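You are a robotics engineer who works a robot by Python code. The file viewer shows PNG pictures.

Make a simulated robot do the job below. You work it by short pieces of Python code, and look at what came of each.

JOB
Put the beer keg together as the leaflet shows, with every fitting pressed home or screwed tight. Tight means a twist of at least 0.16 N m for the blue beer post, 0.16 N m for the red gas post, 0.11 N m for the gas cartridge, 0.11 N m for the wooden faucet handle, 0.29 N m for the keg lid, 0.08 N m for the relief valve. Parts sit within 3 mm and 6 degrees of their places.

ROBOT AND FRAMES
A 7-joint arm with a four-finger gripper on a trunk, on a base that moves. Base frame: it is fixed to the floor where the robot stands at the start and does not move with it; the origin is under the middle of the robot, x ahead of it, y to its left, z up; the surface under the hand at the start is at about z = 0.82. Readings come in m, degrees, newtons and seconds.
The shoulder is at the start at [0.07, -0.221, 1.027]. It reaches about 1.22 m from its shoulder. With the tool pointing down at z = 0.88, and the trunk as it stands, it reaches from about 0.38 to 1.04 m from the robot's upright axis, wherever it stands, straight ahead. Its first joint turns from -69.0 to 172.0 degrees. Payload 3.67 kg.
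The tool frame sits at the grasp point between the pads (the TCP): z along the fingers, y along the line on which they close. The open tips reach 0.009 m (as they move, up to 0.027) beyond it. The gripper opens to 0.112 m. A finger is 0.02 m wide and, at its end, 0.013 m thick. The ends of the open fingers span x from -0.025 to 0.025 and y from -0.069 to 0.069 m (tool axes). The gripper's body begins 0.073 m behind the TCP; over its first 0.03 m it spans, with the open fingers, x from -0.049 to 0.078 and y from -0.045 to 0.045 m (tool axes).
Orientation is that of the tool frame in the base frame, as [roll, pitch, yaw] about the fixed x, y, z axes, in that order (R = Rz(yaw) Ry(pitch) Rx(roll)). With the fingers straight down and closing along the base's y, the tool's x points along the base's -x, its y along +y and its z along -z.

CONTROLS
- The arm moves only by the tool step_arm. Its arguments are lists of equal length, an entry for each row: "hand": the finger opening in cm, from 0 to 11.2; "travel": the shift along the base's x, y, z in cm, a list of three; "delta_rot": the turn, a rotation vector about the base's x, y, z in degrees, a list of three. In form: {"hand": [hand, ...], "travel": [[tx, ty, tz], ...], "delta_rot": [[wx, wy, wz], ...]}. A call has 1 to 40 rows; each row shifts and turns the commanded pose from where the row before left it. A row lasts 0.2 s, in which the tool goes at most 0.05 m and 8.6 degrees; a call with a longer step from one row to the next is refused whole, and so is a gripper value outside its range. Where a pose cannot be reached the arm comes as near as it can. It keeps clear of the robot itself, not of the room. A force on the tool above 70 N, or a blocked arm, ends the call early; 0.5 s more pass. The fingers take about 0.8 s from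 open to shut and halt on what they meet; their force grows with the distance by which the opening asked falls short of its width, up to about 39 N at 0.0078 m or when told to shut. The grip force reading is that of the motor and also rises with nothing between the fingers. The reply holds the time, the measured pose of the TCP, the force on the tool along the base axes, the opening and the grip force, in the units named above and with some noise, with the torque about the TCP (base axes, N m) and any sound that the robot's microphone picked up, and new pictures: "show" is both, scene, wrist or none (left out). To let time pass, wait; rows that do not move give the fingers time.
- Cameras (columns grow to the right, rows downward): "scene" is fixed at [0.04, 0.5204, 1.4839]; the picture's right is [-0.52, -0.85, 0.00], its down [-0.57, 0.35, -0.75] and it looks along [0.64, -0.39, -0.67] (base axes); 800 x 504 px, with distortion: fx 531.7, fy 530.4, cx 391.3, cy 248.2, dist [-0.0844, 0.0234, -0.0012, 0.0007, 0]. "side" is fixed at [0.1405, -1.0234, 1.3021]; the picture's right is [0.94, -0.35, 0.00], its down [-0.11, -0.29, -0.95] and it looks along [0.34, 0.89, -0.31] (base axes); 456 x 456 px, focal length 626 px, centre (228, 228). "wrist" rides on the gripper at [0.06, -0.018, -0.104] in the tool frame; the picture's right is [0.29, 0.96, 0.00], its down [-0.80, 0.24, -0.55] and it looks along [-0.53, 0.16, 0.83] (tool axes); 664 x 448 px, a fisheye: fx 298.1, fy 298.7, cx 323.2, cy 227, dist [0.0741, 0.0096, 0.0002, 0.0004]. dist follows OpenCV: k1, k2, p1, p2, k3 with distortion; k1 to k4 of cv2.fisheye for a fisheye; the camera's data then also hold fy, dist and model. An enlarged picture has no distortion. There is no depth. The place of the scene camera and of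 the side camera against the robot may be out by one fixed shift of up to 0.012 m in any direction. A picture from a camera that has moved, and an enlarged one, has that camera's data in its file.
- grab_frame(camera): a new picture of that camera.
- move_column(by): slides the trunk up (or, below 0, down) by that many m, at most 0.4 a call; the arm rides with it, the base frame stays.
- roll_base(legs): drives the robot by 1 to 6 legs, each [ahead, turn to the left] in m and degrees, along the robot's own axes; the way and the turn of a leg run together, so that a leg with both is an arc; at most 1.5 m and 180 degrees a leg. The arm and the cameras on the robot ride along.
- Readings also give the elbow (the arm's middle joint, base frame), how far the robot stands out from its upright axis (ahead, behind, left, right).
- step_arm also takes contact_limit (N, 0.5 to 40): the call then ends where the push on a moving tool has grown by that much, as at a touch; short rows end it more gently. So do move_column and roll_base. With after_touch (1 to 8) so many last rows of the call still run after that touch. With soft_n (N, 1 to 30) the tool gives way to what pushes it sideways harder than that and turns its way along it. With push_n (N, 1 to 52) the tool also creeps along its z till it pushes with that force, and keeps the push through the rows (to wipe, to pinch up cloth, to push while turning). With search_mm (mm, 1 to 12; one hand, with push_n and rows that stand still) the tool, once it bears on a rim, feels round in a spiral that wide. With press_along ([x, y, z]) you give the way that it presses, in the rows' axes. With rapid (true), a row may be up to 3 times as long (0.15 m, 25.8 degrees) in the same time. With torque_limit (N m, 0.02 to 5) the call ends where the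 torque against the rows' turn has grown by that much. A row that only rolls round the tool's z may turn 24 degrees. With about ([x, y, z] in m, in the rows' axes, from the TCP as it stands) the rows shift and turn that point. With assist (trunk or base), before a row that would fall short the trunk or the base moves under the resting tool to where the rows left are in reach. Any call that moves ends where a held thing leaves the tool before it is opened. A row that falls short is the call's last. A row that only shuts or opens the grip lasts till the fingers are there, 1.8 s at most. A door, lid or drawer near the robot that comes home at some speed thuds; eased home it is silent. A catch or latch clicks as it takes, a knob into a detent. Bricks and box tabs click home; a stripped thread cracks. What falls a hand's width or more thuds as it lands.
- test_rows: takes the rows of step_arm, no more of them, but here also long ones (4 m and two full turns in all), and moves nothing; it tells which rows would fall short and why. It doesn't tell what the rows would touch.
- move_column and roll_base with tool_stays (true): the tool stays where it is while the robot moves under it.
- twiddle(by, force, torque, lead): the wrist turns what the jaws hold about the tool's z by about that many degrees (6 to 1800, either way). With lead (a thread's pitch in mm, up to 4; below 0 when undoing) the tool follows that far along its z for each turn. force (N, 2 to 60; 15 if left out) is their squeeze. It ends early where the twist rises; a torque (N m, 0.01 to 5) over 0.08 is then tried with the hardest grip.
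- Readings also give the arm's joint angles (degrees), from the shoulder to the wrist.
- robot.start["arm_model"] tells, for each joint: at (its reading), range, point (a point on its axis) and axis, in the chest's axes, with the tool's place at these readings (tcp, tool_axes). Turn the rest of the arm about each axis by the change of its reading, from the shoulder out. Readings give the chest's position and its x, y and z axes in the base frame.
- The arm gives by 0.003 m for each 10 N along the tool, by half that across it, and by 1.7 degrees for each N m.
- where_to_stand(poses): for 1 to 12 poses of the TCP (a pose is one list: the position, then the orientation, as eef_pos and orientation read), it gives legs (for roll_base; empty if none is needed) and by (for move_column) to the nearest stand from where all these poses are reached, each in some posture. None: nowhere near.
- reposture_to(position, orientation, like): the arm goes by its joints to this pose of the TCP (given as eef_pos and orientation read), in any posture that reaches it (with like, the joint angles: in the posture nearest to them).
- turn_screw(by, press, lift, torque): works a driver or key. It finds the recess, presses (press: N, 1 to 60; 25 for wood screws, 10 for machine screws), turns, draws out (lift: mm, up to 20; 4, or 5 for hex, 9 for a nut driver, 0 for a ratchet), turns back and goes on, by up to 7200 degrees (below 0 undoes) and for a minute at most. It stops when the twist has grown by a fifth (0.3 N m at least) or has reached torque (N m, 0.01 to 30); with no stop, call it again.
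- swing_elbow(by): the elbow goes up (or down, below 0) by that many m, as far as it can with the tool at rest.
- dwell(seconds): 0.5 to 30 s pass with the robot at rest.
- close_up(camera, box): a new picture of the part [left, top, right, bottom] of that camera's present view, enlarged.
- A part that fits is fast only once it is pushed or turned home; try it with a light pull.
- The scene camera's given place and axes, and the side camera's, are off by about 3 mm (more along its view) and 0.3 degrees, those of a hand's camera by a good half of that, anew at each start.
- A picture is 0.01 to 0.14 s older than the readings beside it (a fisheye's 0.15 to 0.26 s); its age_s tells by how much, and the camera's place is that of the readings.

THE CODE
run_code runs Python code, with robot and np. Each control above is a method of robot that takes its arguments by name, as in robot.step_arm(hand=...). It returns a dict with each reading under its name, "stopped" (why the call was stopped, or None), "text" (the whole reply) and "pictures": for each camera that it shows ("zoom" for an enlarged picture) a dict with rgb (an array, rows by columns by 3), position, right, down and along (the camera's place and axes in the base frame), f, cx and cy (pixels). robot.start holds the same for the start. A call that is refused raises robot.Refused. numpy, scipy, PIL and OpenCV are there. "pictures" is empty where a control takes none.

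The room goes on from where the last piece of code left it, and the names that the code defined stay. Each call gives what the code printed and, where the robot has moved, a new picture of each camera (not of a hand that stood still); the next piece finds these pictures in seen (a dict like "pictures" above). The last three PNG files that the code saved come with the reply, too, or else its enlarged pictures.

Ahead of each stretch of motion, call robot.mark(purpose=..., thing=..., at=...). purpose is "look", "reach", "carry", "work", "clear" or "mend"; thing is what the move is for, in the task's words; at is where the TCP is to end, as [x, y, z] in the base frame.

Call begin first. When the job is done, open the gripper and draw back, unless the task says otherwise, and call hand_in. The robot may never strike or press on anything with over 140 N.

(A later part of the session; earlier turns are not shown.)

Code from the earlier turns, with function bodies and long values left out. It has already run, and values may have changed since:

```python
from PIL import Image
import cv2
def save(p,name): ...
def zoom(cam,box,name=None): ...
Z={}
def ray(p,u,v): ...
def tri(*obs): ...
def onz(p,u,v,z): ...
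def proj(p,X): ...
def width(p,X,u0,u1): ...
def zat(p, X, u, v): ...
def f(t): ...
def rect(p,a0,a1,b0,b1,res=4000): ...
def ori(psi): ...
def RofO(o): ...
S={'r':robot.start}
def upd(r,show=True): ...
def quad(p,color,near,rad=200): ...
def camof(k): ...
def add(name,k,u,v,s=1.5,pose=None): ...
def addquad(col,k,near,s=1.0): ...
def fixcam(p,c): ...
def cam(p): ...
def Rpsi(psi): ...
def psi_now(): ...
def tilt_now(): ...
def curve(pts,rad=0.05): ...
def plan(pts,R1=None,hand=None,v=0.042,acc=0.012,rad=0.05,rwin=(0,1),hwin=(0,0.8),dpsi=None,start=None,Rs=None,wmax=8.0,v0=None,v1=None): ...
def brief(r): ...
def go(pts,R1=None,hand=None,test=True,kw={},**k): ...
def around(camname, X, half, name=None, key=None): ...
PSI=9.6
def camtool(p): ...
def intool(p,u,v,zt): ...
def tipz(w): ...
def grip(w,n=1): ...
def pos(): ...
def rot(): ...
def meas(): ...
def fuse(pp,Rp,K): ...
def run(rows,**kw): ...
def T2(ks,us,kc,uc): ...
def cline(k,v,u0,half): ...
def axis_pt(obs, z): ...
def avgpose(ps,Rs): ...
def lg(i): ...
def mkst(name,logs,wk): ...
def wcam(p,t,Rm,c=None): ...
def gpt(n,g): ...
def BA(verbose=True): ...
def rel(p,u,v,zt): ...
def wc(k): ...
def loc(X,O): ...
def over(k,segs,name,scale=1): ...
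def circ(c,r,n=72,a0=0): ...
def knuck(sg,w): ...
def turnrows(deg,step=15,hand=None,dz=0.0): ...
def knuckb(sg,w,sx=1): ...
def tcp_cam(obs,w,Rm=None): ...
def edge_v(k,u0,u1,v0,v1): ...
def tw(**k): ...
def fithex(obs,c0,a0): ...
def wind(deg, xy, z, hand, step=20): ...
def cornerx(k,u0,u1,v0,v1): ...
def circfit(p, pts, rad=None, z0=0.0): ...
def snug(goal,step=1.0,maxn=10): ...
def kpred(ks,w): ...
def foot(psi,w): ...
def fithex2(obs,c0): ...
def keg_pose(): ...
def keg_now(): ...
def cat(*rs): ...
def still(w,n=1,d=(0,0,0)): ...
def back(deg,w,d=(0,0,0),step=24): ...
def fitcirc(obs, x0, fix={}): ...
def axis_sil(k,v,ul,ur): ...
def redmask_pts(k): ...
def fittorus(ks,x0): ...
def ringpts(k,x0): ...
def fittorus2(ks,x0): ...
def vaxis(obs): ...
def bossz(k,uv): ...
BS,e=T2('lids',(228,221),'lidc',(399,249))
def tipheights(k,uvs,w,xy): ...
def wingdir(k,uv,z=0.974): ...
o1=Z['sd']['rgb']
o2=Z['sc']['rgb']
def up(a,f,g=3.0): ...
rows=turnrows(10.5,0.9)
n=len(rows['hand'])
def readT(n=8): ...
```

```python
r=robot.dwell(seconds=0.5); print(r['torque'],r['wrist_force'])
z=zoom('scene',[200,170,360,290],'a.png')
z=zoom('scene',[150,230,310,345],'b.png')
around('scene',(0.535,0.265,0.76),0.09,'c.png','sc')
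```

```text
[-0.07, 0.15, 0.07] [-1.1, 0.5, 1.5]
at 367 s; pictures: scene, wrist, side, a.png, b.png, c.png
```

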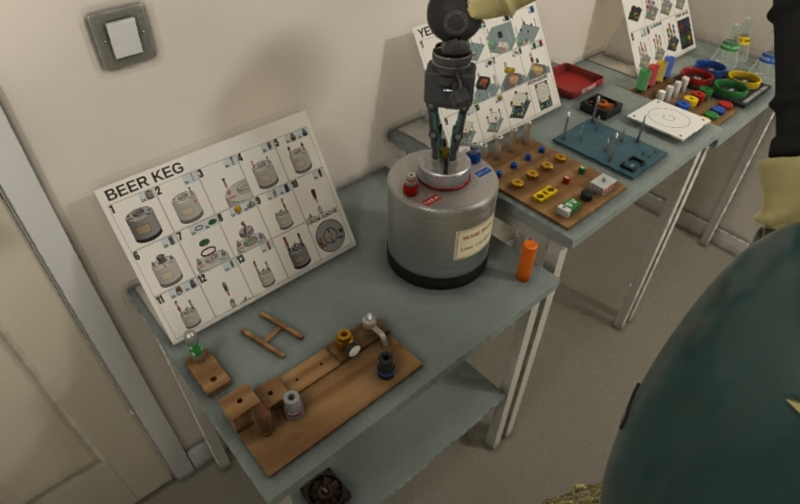

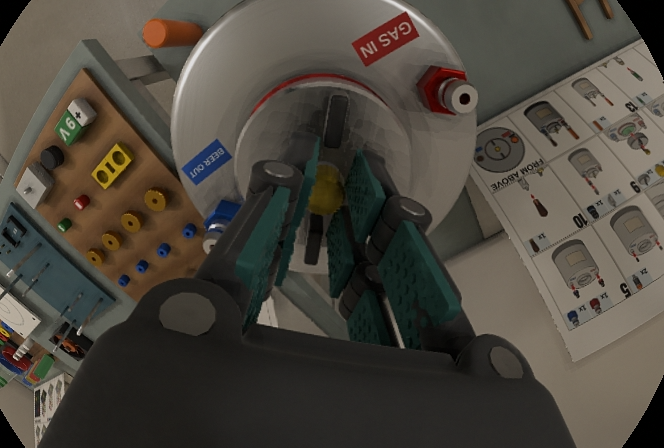

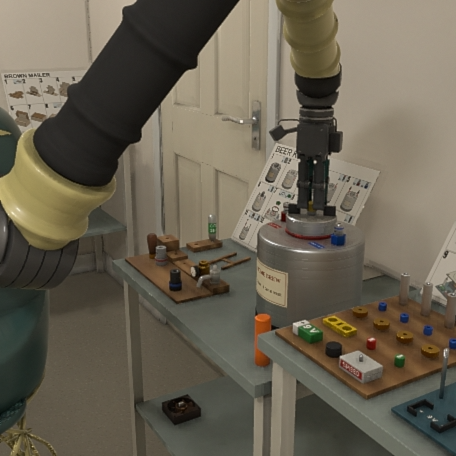

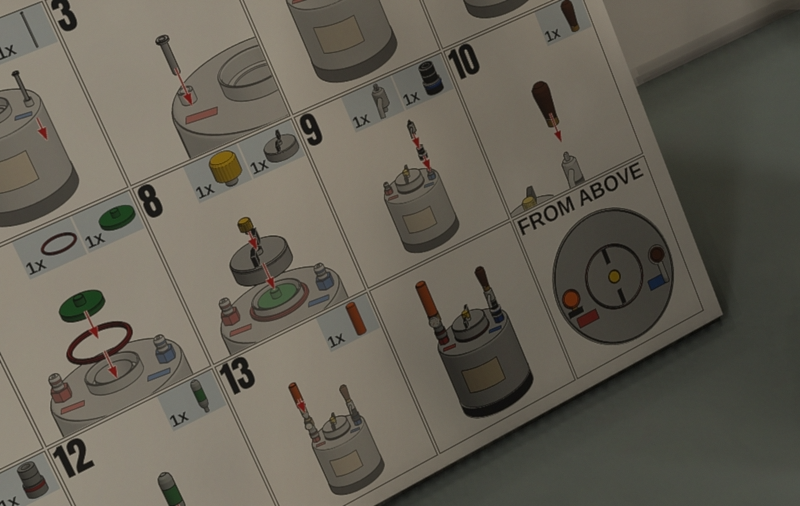

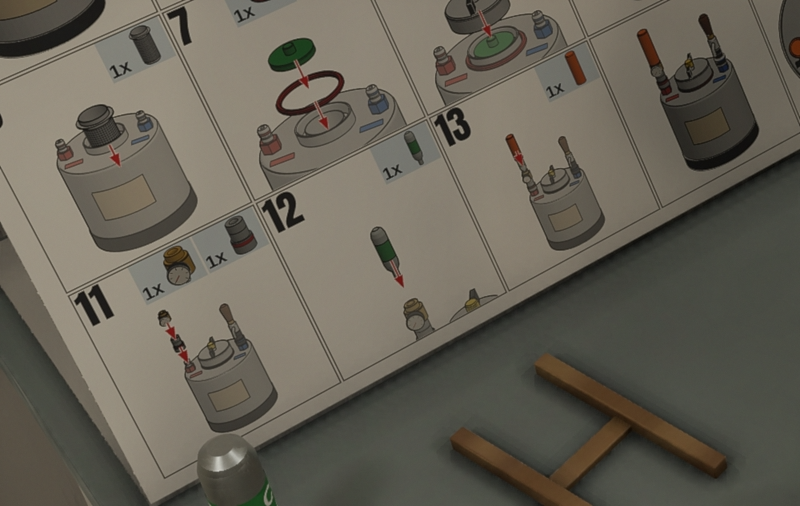

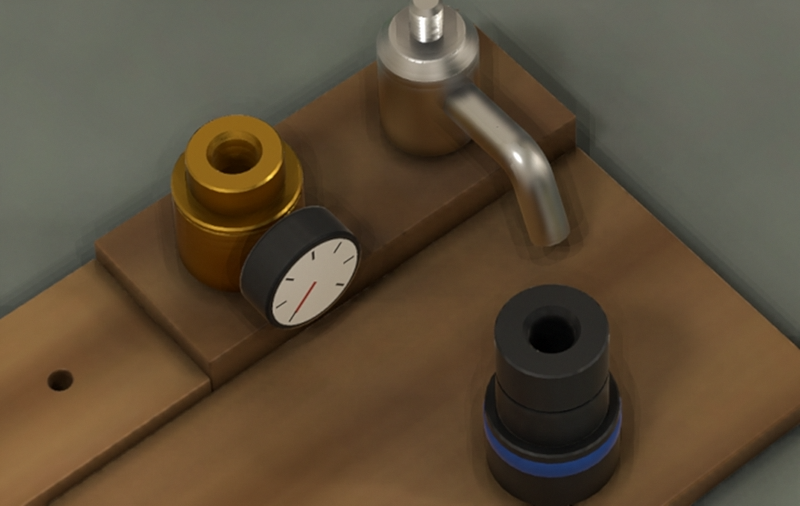

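```python
def restT(n=6):
    T=[]
    for i in range(n):
        r=robot.dwell(seconds=0.5); T.append(r['torque'])
    T=np.array(T); print(T[:,2],'mean',T.mean(0).round(3),'sd',T.std(0).round(3)); return T
T=restT(6)
```

```text
[0.03 0.08 0.06 0.05 0.05 0.01] mean [0.018 0.013 0.047] sd [0.013 0.02  0.022]
at 370 s; pictures: scene, wrist, side
```

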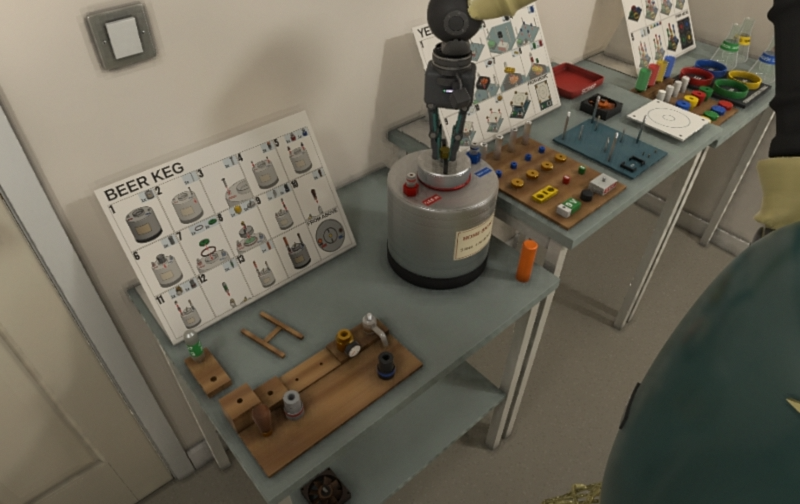

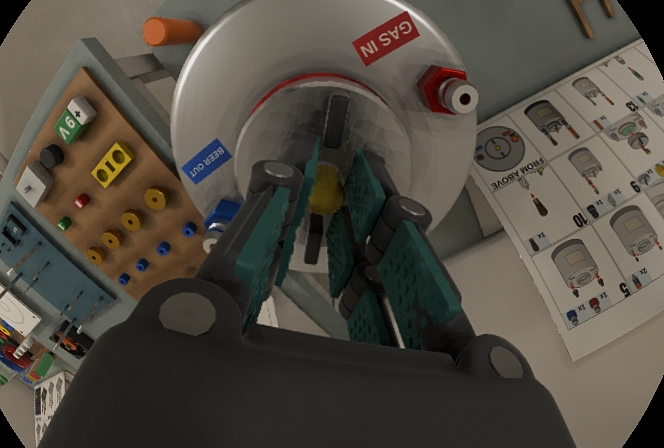

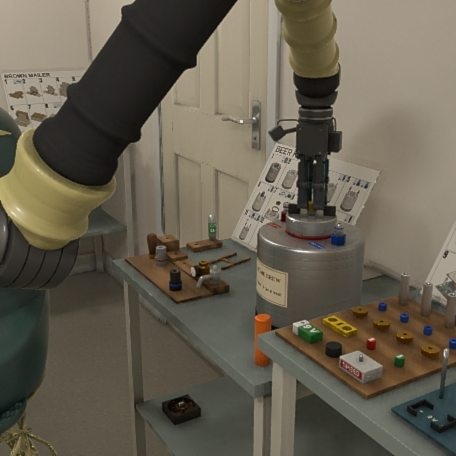

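```python
T=snug(0.19,0.45,7); print(psi_now(),np.mean(T[2:]))
around('scene',BS+[0,0,0.015],0.06,'a.png','sc')
```

```text
0 Tz [-0.01, -0.01, 0.13] F [-1.0, 0.4, 2.1] open 0.0179 yaw 139.3 []
1 Tz [-0.01, 0.03, 0.15] F [-0.9, 1.6, 3.9] open 0.0179 yaw 139.2 []
2 Tz [0.01, 0.06, 0.14] F [-2.8, 2.7, 0.8] open 0.0179 yaw 138.4 []
3 Tz [-0.02, 0.0, 0.14] F [-0.9, 0.7, 0.8] open 0.0179 yaw 138.2 []
4 Tz [0.05, 0.06, 0.17] F [-3.2, 2.8, 0.6] open 0.0179 yaw 137.6 []
5 Tz [0.05, 0.07, 0.14] F [-0.1, 1.4, 0.8] open 0.0179 yaw 137.1 []
6 Tz [0.01, 0.04, 0.29] F [-0.9, 1.4, 0.2] open 0.0179 yaw 137.1 []
-43.54762476549198 0.17600000000000002
at 373 s; pictures: scene, wrist, side, a.png
```

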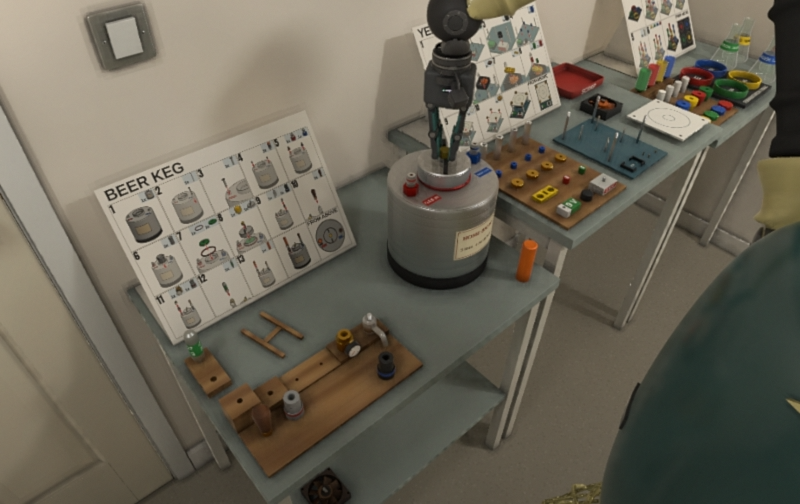

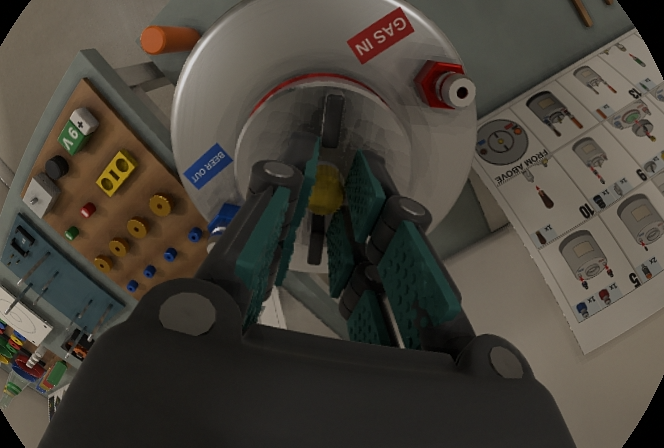

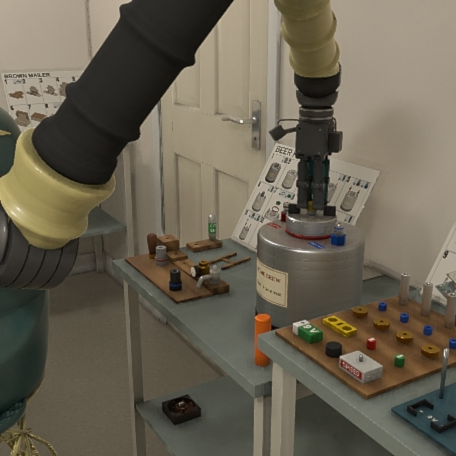

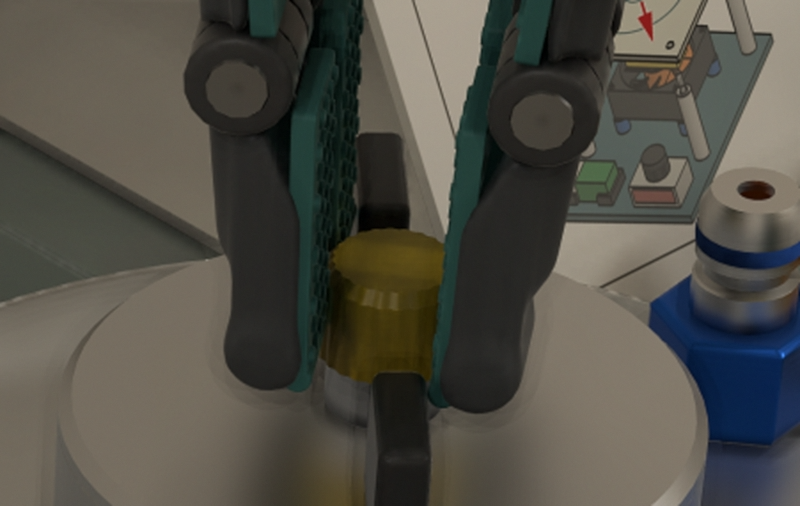

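```python
robot.mark(purpose='clear',thing='relief valve',at=[0.699,0.002,1.03])
a=still(2.6,1); a['delta_rot']=[[0,0,1.5]]
r=run(a)
robot.mark(purpose='reach',thing='black beer coupler',at=[0.4913,0.2516,0.779])
r=go([(0.699,0.002,1.045),(0.56,0.17,1.03),(0.4913,0.2516,0.90),(0.4913,0.2516,0.812)],Rpsi(PSI),3.8,rwin=(0.08,0.8),hwin=(0.1,0.6))
around('scene',(0.4913,0.2516,0.785),0.075,'a.png','sc'); around('side',(0.4913,0.2516,0.78),0.06,'b.png','sd')
Z['w']=robot.grab_frame(camera='wrist')['pictures']['wrist']
kpred(['sc','sd'],0.038)
```

```text
t 374.1 pos [0.7007 0.0006 0.9968] psi -42.0 tilt [-0.12 -0.03] F [-0.8, 0.1, 0.3] T [0.04, -0.02, -0.02] open 0.0259 grip 0.1 J [160.3, 31.8, 16.3, 114.6, -41.2, -60.1, 97.1]  
   > joints allow a turn about the tool's z of: [130.0, -290.0]
   est [0.6996 0.0015 0.9973] innov mm [ 1.5 -1.1 -0.7] deg [-0.07  0.11  0.05]
t 377.5 pos [0.4905 0.2507 0.8117] psi 9.4 tilt [ 0.14 -0.02] F [0.6, -0.8, 0.4] T [0.03, 0.0, -0.04] open 0.0378 grip 0.0 J [139.9, 6.4, 37.5, 123.6, -51.1, -36.6, 87.7]  
   > joints allow a turn about the tool's z of: [130.0, -280.0]
   est [0.4909 0.2512 0.8119] innov mm [-0.8 -0.9 -0.3] deg [-0.05 -0.31 -0.4 ]
   rows 15 err mm [-0.4 -0.4 -0.1]
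sc {(1, 1): [357.0, 270.0], (1, -1): [174.0, 90.0], (-1, 1): [636.0, 78.0], (-1, -1): [449.0, -88.0]}
sd {(1, 1): [80.0, 16.0], (1, -1): [255.0, -16.0], (-1, 1): [184.0, 90.0], (-1, -1): [364.0, 55.0]}
at 377 s; pictures: scene, wrist, side, a.png, b.png
```

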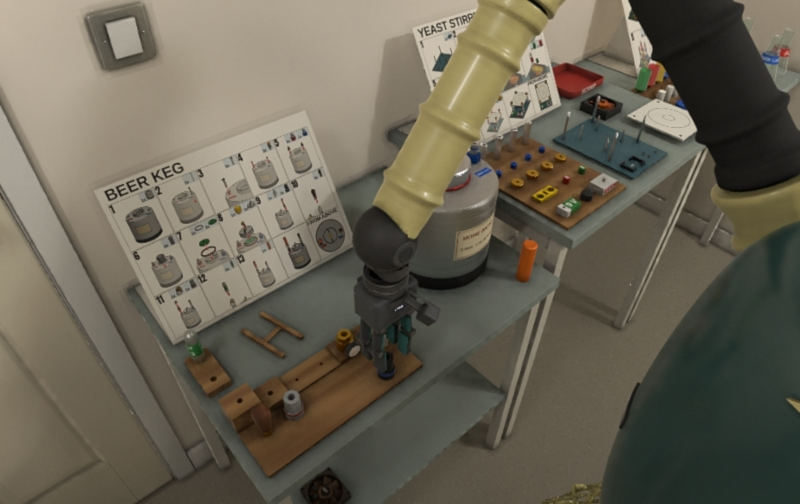

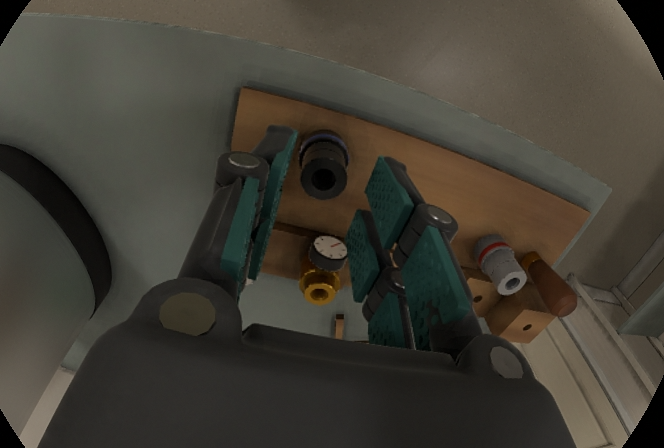

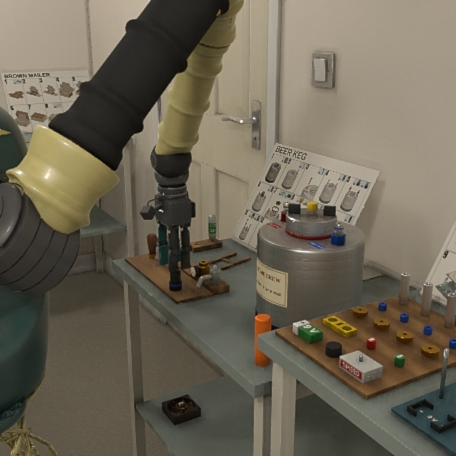

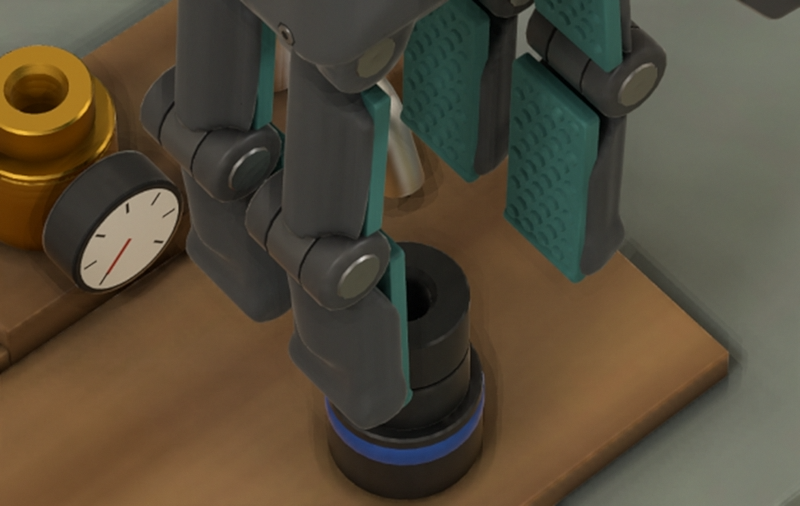

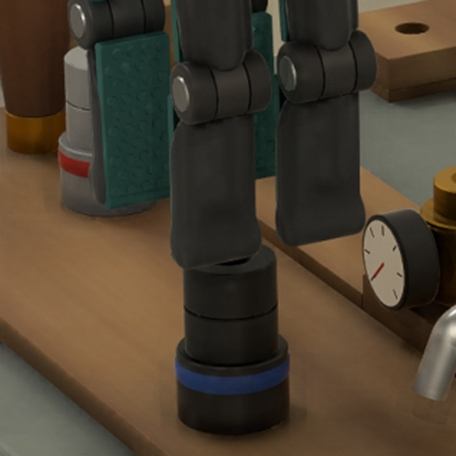

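```python
t,e=tcp_cam([('sc',1,(360,277)),('sc',-1,(639,85)),('sd',1,(76,21)),('sd',-1,(180,94))],0.0378); print(t,e,(t-pos())*1000)
c=vaxis([('sd',400,178,289),('sc',420,326,484)]); print('coupler',c)
X=np.r_[c,0.77]; dn=(cam('sd')['position']-X)[:2]; dn/=np.linalg.norm(dn)
for nm,r_,uv in (('top',0.0122,(230,277)),('groove',0.0122,(231,320)),('shoulder',0.0147,(232,369)),('bottom',0.0147,(233,434))):
    print(nm,zat(cam('sd'),X+np.r_[dn*r_,0],*uv))
print(rel(Z['w'],324,178,pos()[2]-0.7722))
```

```text
[0.4899 0.2512 0.8109] [ 1.1  0.1 -0.8  0.5  0.8 -0.4 -0.  -0.3] [-1.0076 -0.0369 -0.9998]
coupler [0.4917 0.2514]
top 0.771229853380433
groove 0.7590351381483257
shoulder 0.7461286134336079
bottom 0.7274971020121858
[-0.0003  0.0001  0.0397]
at 377 s; pictures: none, as the robot has not moved
```

```python
r=go([pos()+[0.0018,0.0005,-0.012],pos()+[0.0018,0.0005,-0.0352]],Rpsi(PSI),3.4,rad=0.01)
r=run(still(1.6,1))
around('scene',(0.4913,0.2516,0.765),0.07,'a.png','sc'); around('side',(0.4913,0.2516,0.765),0.05,'b.png','sd')
kpred(['sc','sd'],0.021)
keg_now()
```

```text
t 378.5 pos [0.4931 0.2515 0.7754] psi 9.6 tilt [ 0.08 -0.01] F [0.4, 0.6, -1.0] T [0.01, 0.01, 0.02] open 0.0339 grip 0.1 J [137.2, 4.3, 35.5, 123.3, -54.1, -33.2, 89.5]  
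   > joints allow a turn about the tool's z of: [120.0, -280.0]
   est [0.4928 0.2516 0.7763] innov mm [ 0.4 -0.2 -1.3] deg [-0.05 -0.31  0.1 ]
   rows 3 err mm [ 0.1 -0.  -0.3]
t 379.3 pos [0.4928 0.2517 0.7752] psi 9.6 tilt [ 0.14 -0.02] F [0.7, -0.3, 0.4] T [-0.01, 0.02, 0.03] open 0.0234 grip 30.4 J [137.2, 4.2, 35.5, 123.3, -54.0, -33.1, 89.5]  
   > mean force: [0.17, -0.42, 0.54]
   > joints allow a turn about the tool's z of: [120.0, -280.0]
   est [0.4928 0.2517 0.7761] innov mm [-0.   0.1 -1.1] deg [-0.04 -0.23  0.07]
sc {(1, 1): [385.0, 298.0], (1, -1): [190.0, 108.0], (-1, 1): [599.0, 145.0], (-1, -1): [403.0, -35.0]}
sd {(1, 1): [79.0, 74.0], (1, -1): [288.0, 33.0], (-1, 1): [171.0, 143.0], (-1, -1): [385.0, 99.0]}
r not seen
Traceback (most recent call last):
  File "code139", line 6, in <module>
    keg_now()
    ~~~~~~~^^
  File "code63", line 25, in keg_now
    o=keg_pose(); a0=KR0-KB0; a1=o['r']-o['b']; da=np.degrees(np.arctan2(a1[1],a1[0])-np.arctan2(a0[1],a0[0]))
                                 ~^^^^^
KeyError: 'r'
at 379 s; pictures: scene, wrist, side, a.png, b.png
```

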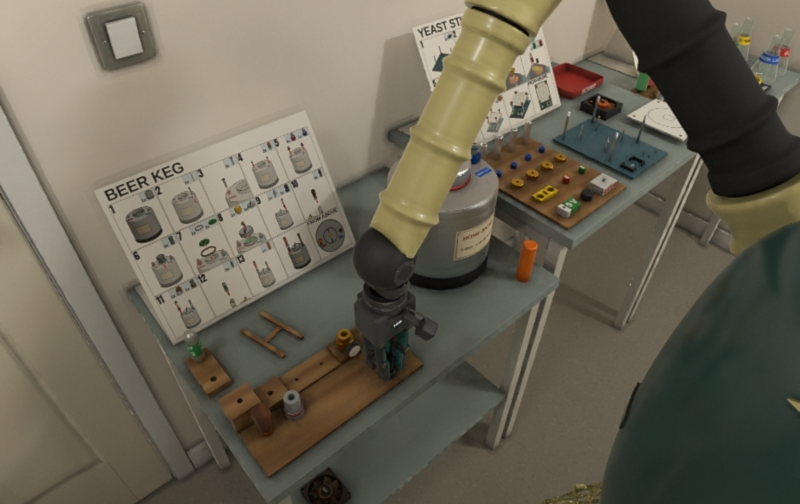

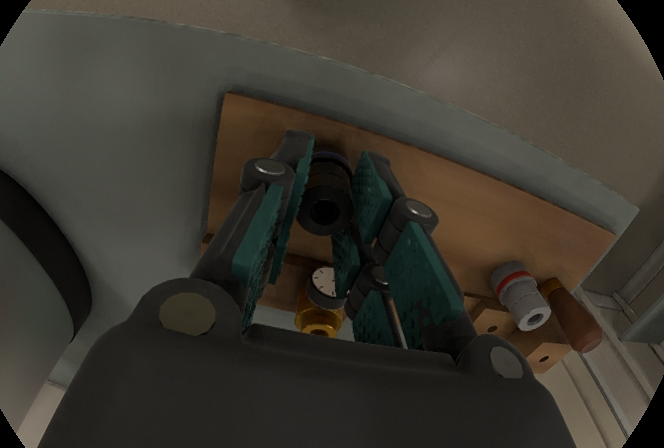

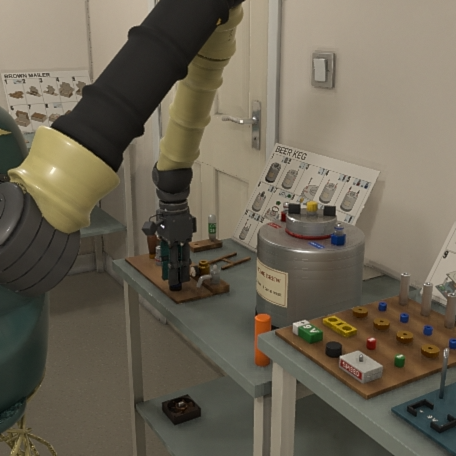

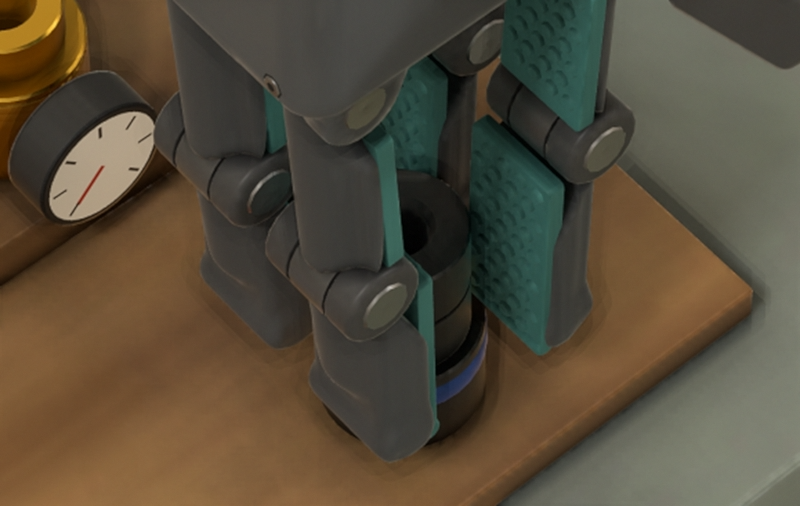

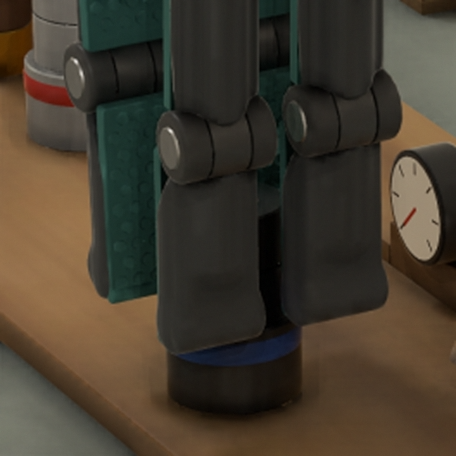

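```python
B=np.array([0.7141,-0.0788,0.9587]); G=np.array([0.6863,0.0829,0.9587])
robot.mark(purpose='carry',thing='black beer coupler',at=[0.7141,-0.0788,0.987])
p=pos()
r=go([(p[0],p[1],0.90),(0.57,0.07,1.05),(B[0],B[1],1.06),(B[0],B[1],1.017)],Rpsi(PSI))
around('scene',B+[0,0,0.015],0.06,'a.png','sc'); around('side',B+[0,0,0.015],0.045,'b.png','sd')
```

```text
t 383.2 pos [ 0.7146 -0.0785  1.016 ] psi 9.6 tilt [ 0.02 -0.09] F [-0.2, -0.1, -0.7] T [-0.07, -0.02, 0.02] open 0.0234 grip 30.4 J [156.9, 55.3, 31.0, 114.5, -59.8, -80.4, 53.2]  
   > joints allow a turn about the tool's z of: [190.0, -230.0]
   est [ 0.7143 -0.0787  1.0165] innov mm [ 0.5  0.3 -1. ] deg [-0.2  -0.03  0.1 ]
   rows 17 err mm [ 0.2  0.1 -0.5]
at 383 s; pictures: scene, wrist, side, a.png, b.png
```

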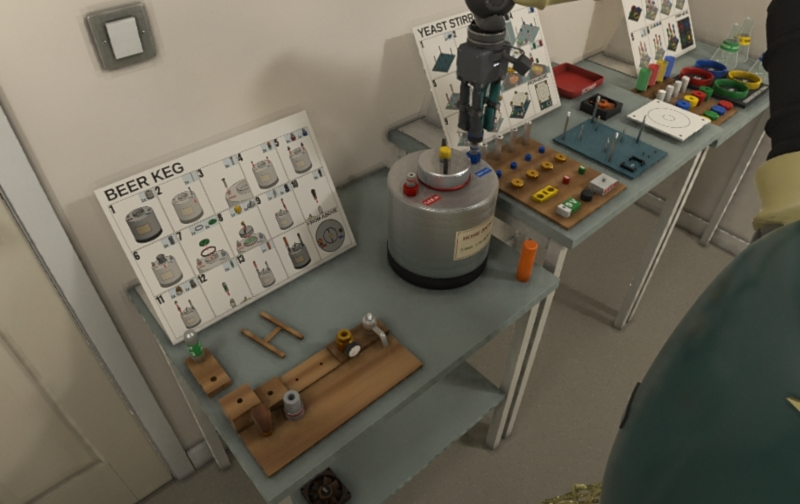

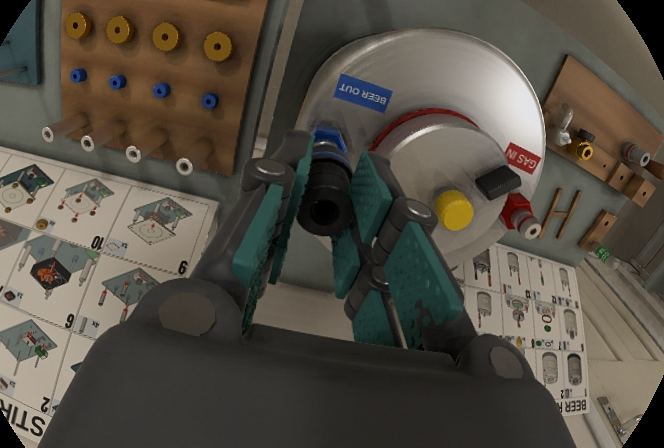

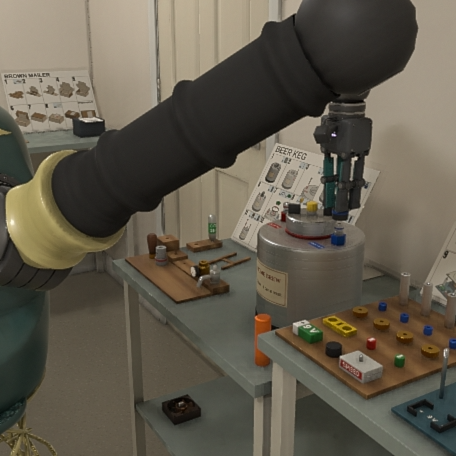

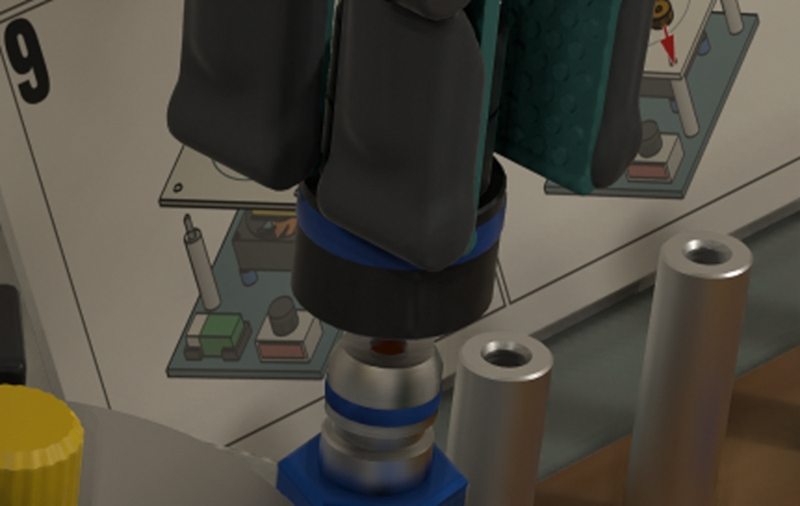

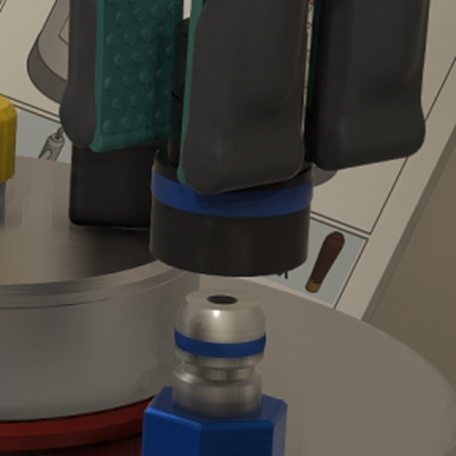

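```python
c=vaxis([('sd',245,149.5,307.5),('sc',272,292.5,495)]); q=vaxis([('sd',328,175,266),('sc',382,326.5,441.5)]); print(c,q,(q-c)*1000)
X=np.r_[c,0.97]; dn=(cam('sd')['position']-X)[:2]; dn/=np.linalg.norm(dn)
print('bottom',zat(cam('sd'),X+np.r_[dn*0.0147,0],228,277))
over('sd',[circ(np.r_[c,z],0.0147) for z in (0.9675,0.987)]+[circ(np.r_[q,0.9535],0.0085),circ(np.r_[q,0.9587],0.003)],'b.png',2)
over('sc',[circ(np.r_[c,z],0.0147) for z in (0.9675,0.987)]+[circ(np.r_[q,0.9535],0.0085),circ(np.r_[q,0.9587],0.003)],'a.png',1.5)
```

```text
[ 0.7147 -0.0788] [ 0.714  -0.0789] [-0.728  -0.0965]
bottom 0.9679115472322728
at 383 s; pictures: b.png, a.png
```

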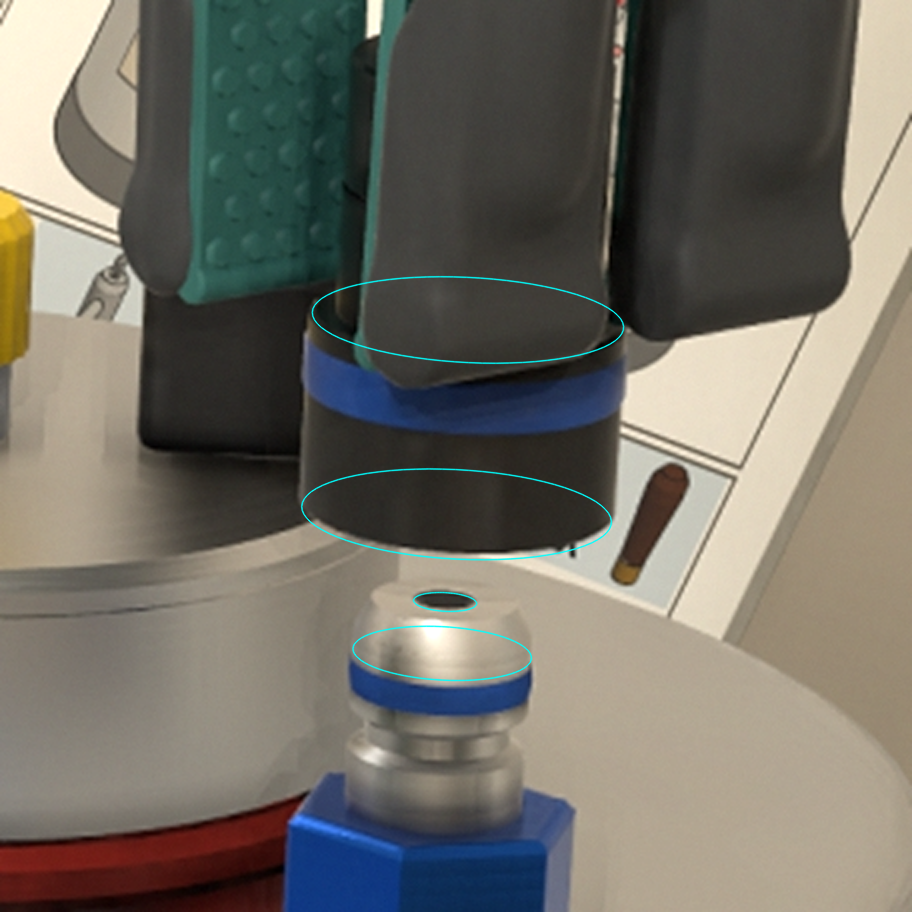

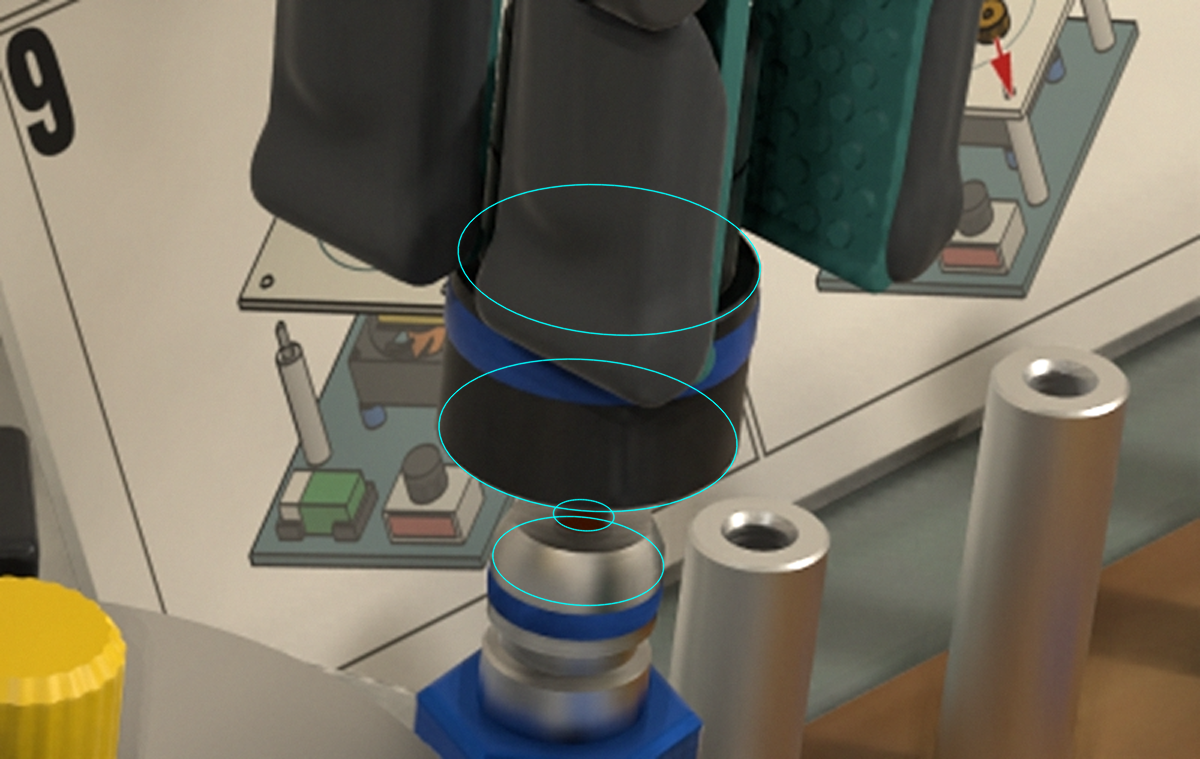

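```python
z0=pos()[2]
rows=cat(still(1.6,1,(-0.0007,-0.0001,-0.004)),still(1.6,7,(0,0,-0.027)))
r=run(rows,contact_limit=5); print('down',(z0-pos()[2])*1000)
around('side',B+[0,0,0.0],0.045,'b.png','sd')
```

```text
t 384.8 pos [ 0.7141 -0.0788  1.0009] psi 9.7 tilt [ 0.11 -0.16] F [1.5, -1.2, -0.3] T [-0.08, -0.08, -0.01] open 0.0234 grip 30.4 J [156.4, 55.5, 30.1, 115.4, -60.7, -78.9, 53.5] STOP stopped in row 6: the force on the tool changed by as much as was asked; the commanded pose now lies on the row's line, as far along as the tool got
   > joints allow a turn about the tool's z of: [200.0, -230.0]
   > stopped in row 6: the force on the tool changed by as much as was asked; the commanded pose now lies on the row's line, as far along as the tool got
   est [ 0.714  -0.0788  1.0009] innov mm [ 0.5 -0.  15.4] deg [-0.09 -0.12  0.05]
down 15.649886992187723
at 385 s; pictures: scene, wrist, side, b.png
```

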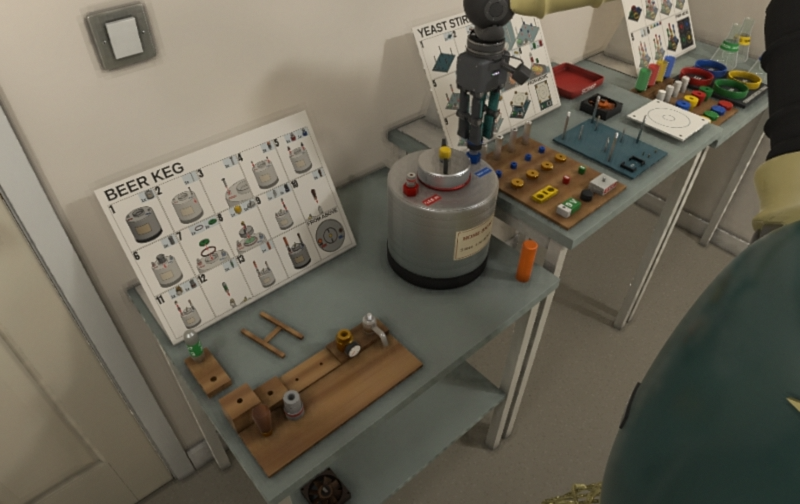

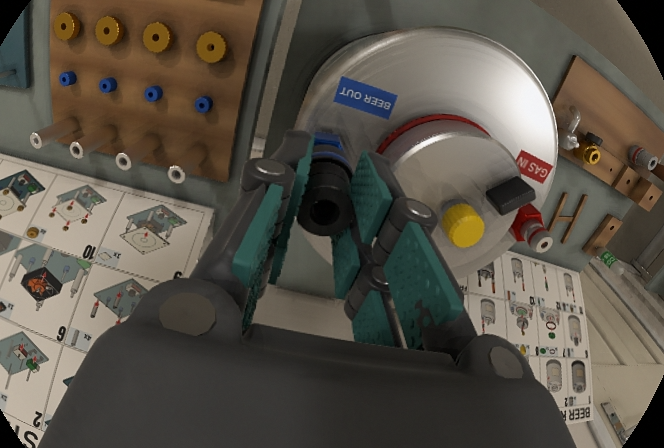

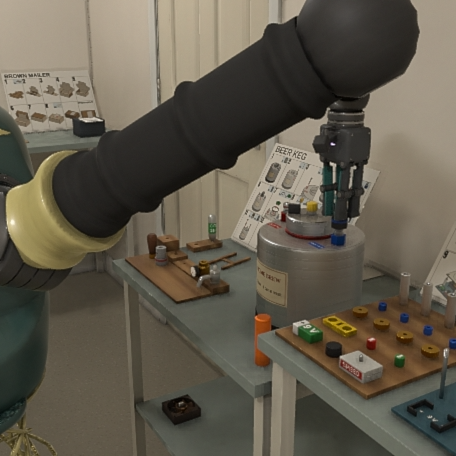

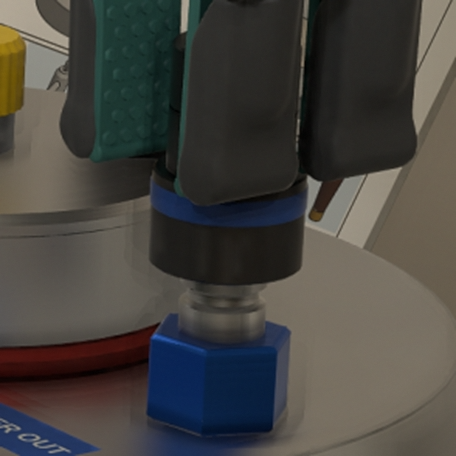

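```python
robot.mark(purpose='work',thing='black beer coupler',at=[0.714,-0.0788,0.987])
r=run(still(1.6,8),push_n=20); print('down',(z0-meas()[0][2])*1000)
around('side',B+[0,0,0.0],0.045,'b.png','sd')
```

```text
t 386.6 pos [ 0.7135 -0.0785  0.9914] psi 9.7 tilt [ 0.14 -0.26] F [-0.4, -2.3, 18.8] T [-0.16, 0.08, -0.04] open 0.0234 grip 30.9 J [155.9, 55.3, 29.5, 115.7, -61.2, -78.0, 53.6]  
   > mean force: [0.5, -1.94, 12.34]
   > joints allow a turn about the tool's z of: [200.0, -230.0]
   est [ 0.7136 -0.0786  0.9914] innov mm [-0.5  0.3 -9.5] deg [-0.12 -0.04  0.01]
down 25.149886992187675
at 387 s; pictures: scene, wrist, side, b.png
```

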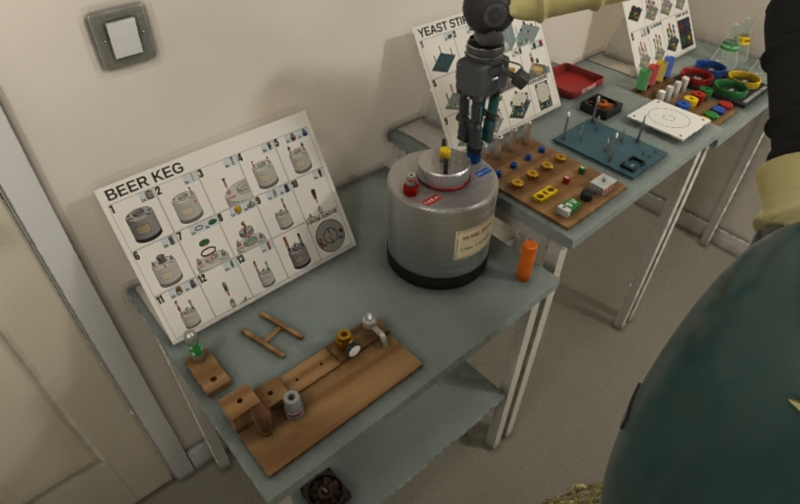

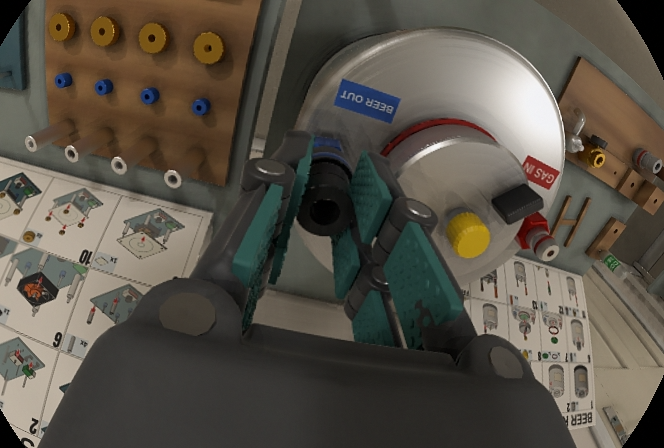

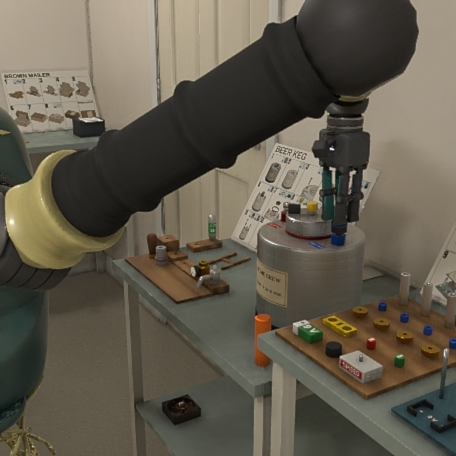

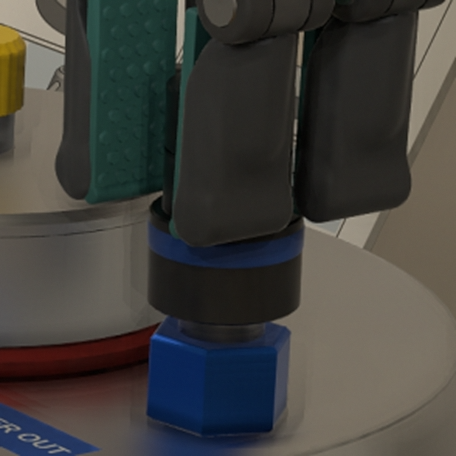

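```python
r=run(still(1.5,8),push_n=32); print('down',(z0-meas()[0][2])*1000)
around('side',B+[0,0,0.0],0.045,'b.png','sd')
```

```text
t 389.0 pos [ 0.7143 -0.0795  0.986 ] psi 9.8 tilt [ 0.11 -0.52] F [0.8, -5.5, 32.6] T [-0.24, 0.07, -0.02] open 0.0229 grip 37.5 J [155.7, 55.2, 29.1, 115.8, -61.4, -77.5, 53.6]  
   > mean force: [0.06, -5.13, 30.39]
   > joints allow a turn about the tool's z of: [200.0, -230.0]
   > heard: snap
   est [ 0.7142 -0.0793  0.986 ] innov mm [ 0.7 -0.9 -5.4] deg [-0.34  0.04  0.1 ]
down 30.549886992187638
at 389 s; pictures: scene, wrist, side, b.png
```

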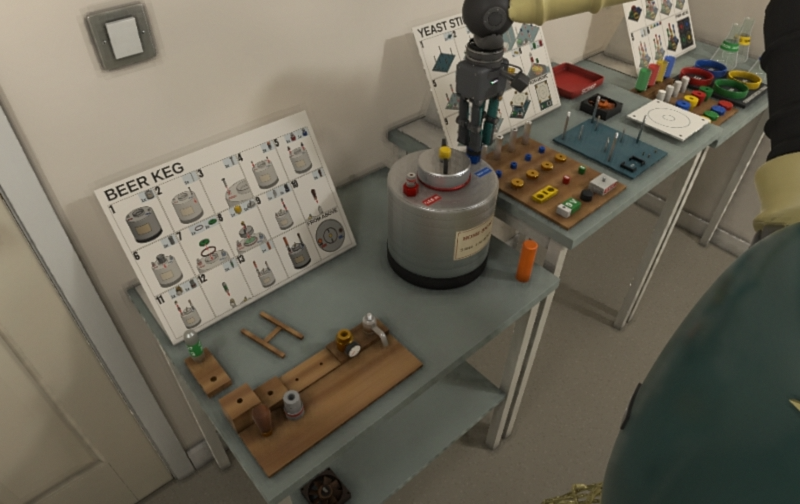

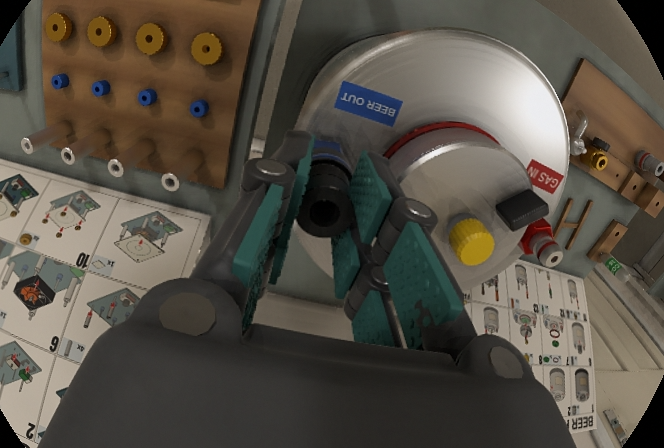

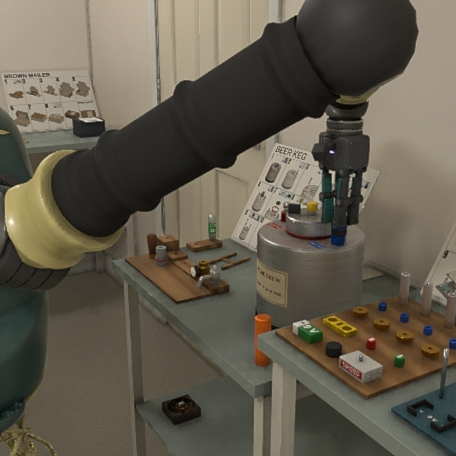

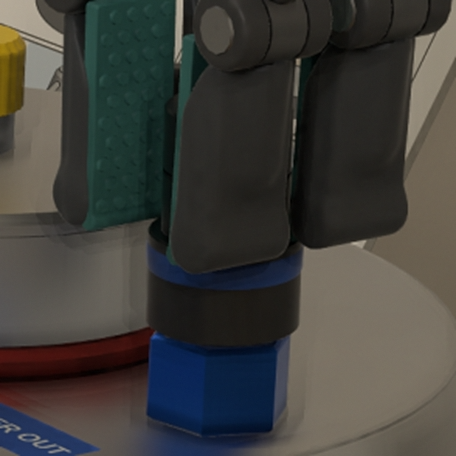

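```python
def unload(w,dz,n=3):
    p=pos(); r=upd(robot.step_arm(**cat(still(w,n,(0,0,dz)),still(w,2))),False); S['hand']=w; m,Rm=meas(); S['p']=0.5*(p+m); S['R']=Rm; brief(r); return r
r=unload(1.5,0.0115)
```

```text
t 390.1 pos [ 0.7146 -0.0797  0.9861] psi 9.9 tilt [-0.34 -0.36] F [0.0, -1.6, 6.9] T [-0.09, 0.04, 0.01] open 0.0229 grip 37.4 J [156.1, 55.2, 28.7, 115.8, -60.9, -77.4, 53.3]  
   > mean force: [0.15, -0.68, 6.77]
   > joints allow a turn about the tool's z of: [200.0, -230.0]
at 390 s; pictures: scene, wrist, side
```

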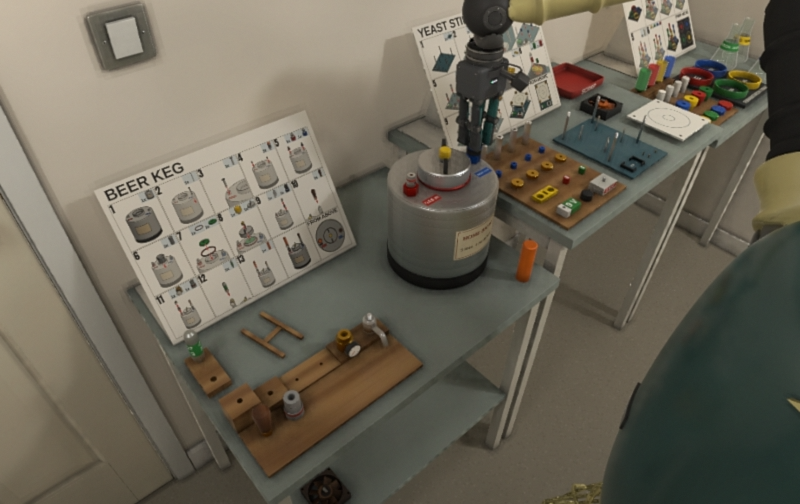

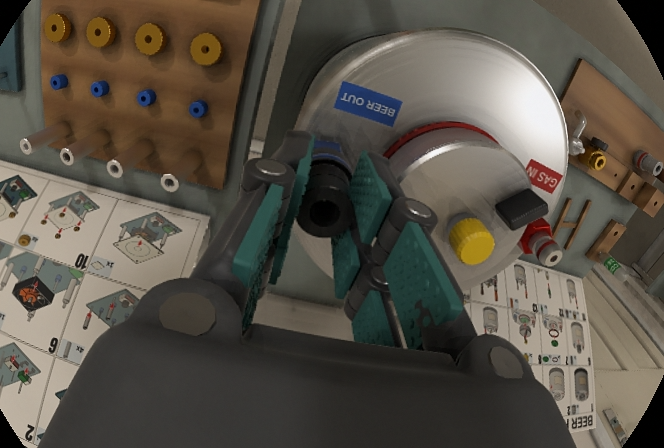

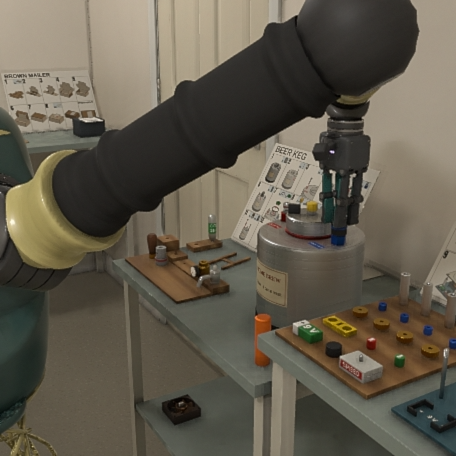

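```python
r=unload(1.5,0.0046,1)
F0=np.array([0.5808,0.232,0.7805])
around('scene',F0+[-0.02,0,-0.02],0.075,'a.png','fsc'); around('side',F0+[-0.02,0,-0.02],0.05,'b.png','fsd')
Image.fromarray(up(Z['fsd']['rgb'],2,1.4)).save('b.png')
z=zoom('scene',[302,212,358,256]); Image.fromarray(up(z['rgb'],1.5,1.8)).save('c.png')
```

```text
t 390.8 pos [ 0.7148 -0.0797  0.9862] psi 9.8 tilt [-0.48 -0.18] F [-3.1, -0.5, -2.9] T [-0.03, 0.12, 0.02] open 0.0229 grip 38.0 J [156.0, 55.1, 28.7, 115.7, -60.6, -77.5, 53.2]  
   > mean force: [-1.9, -0.98, -2.31]
   > joints allow a turn about the tool's z of: [200.0, -230.0]
at 391 s; pictures: scene, wrist, side, a.png, b.png, c.png
```

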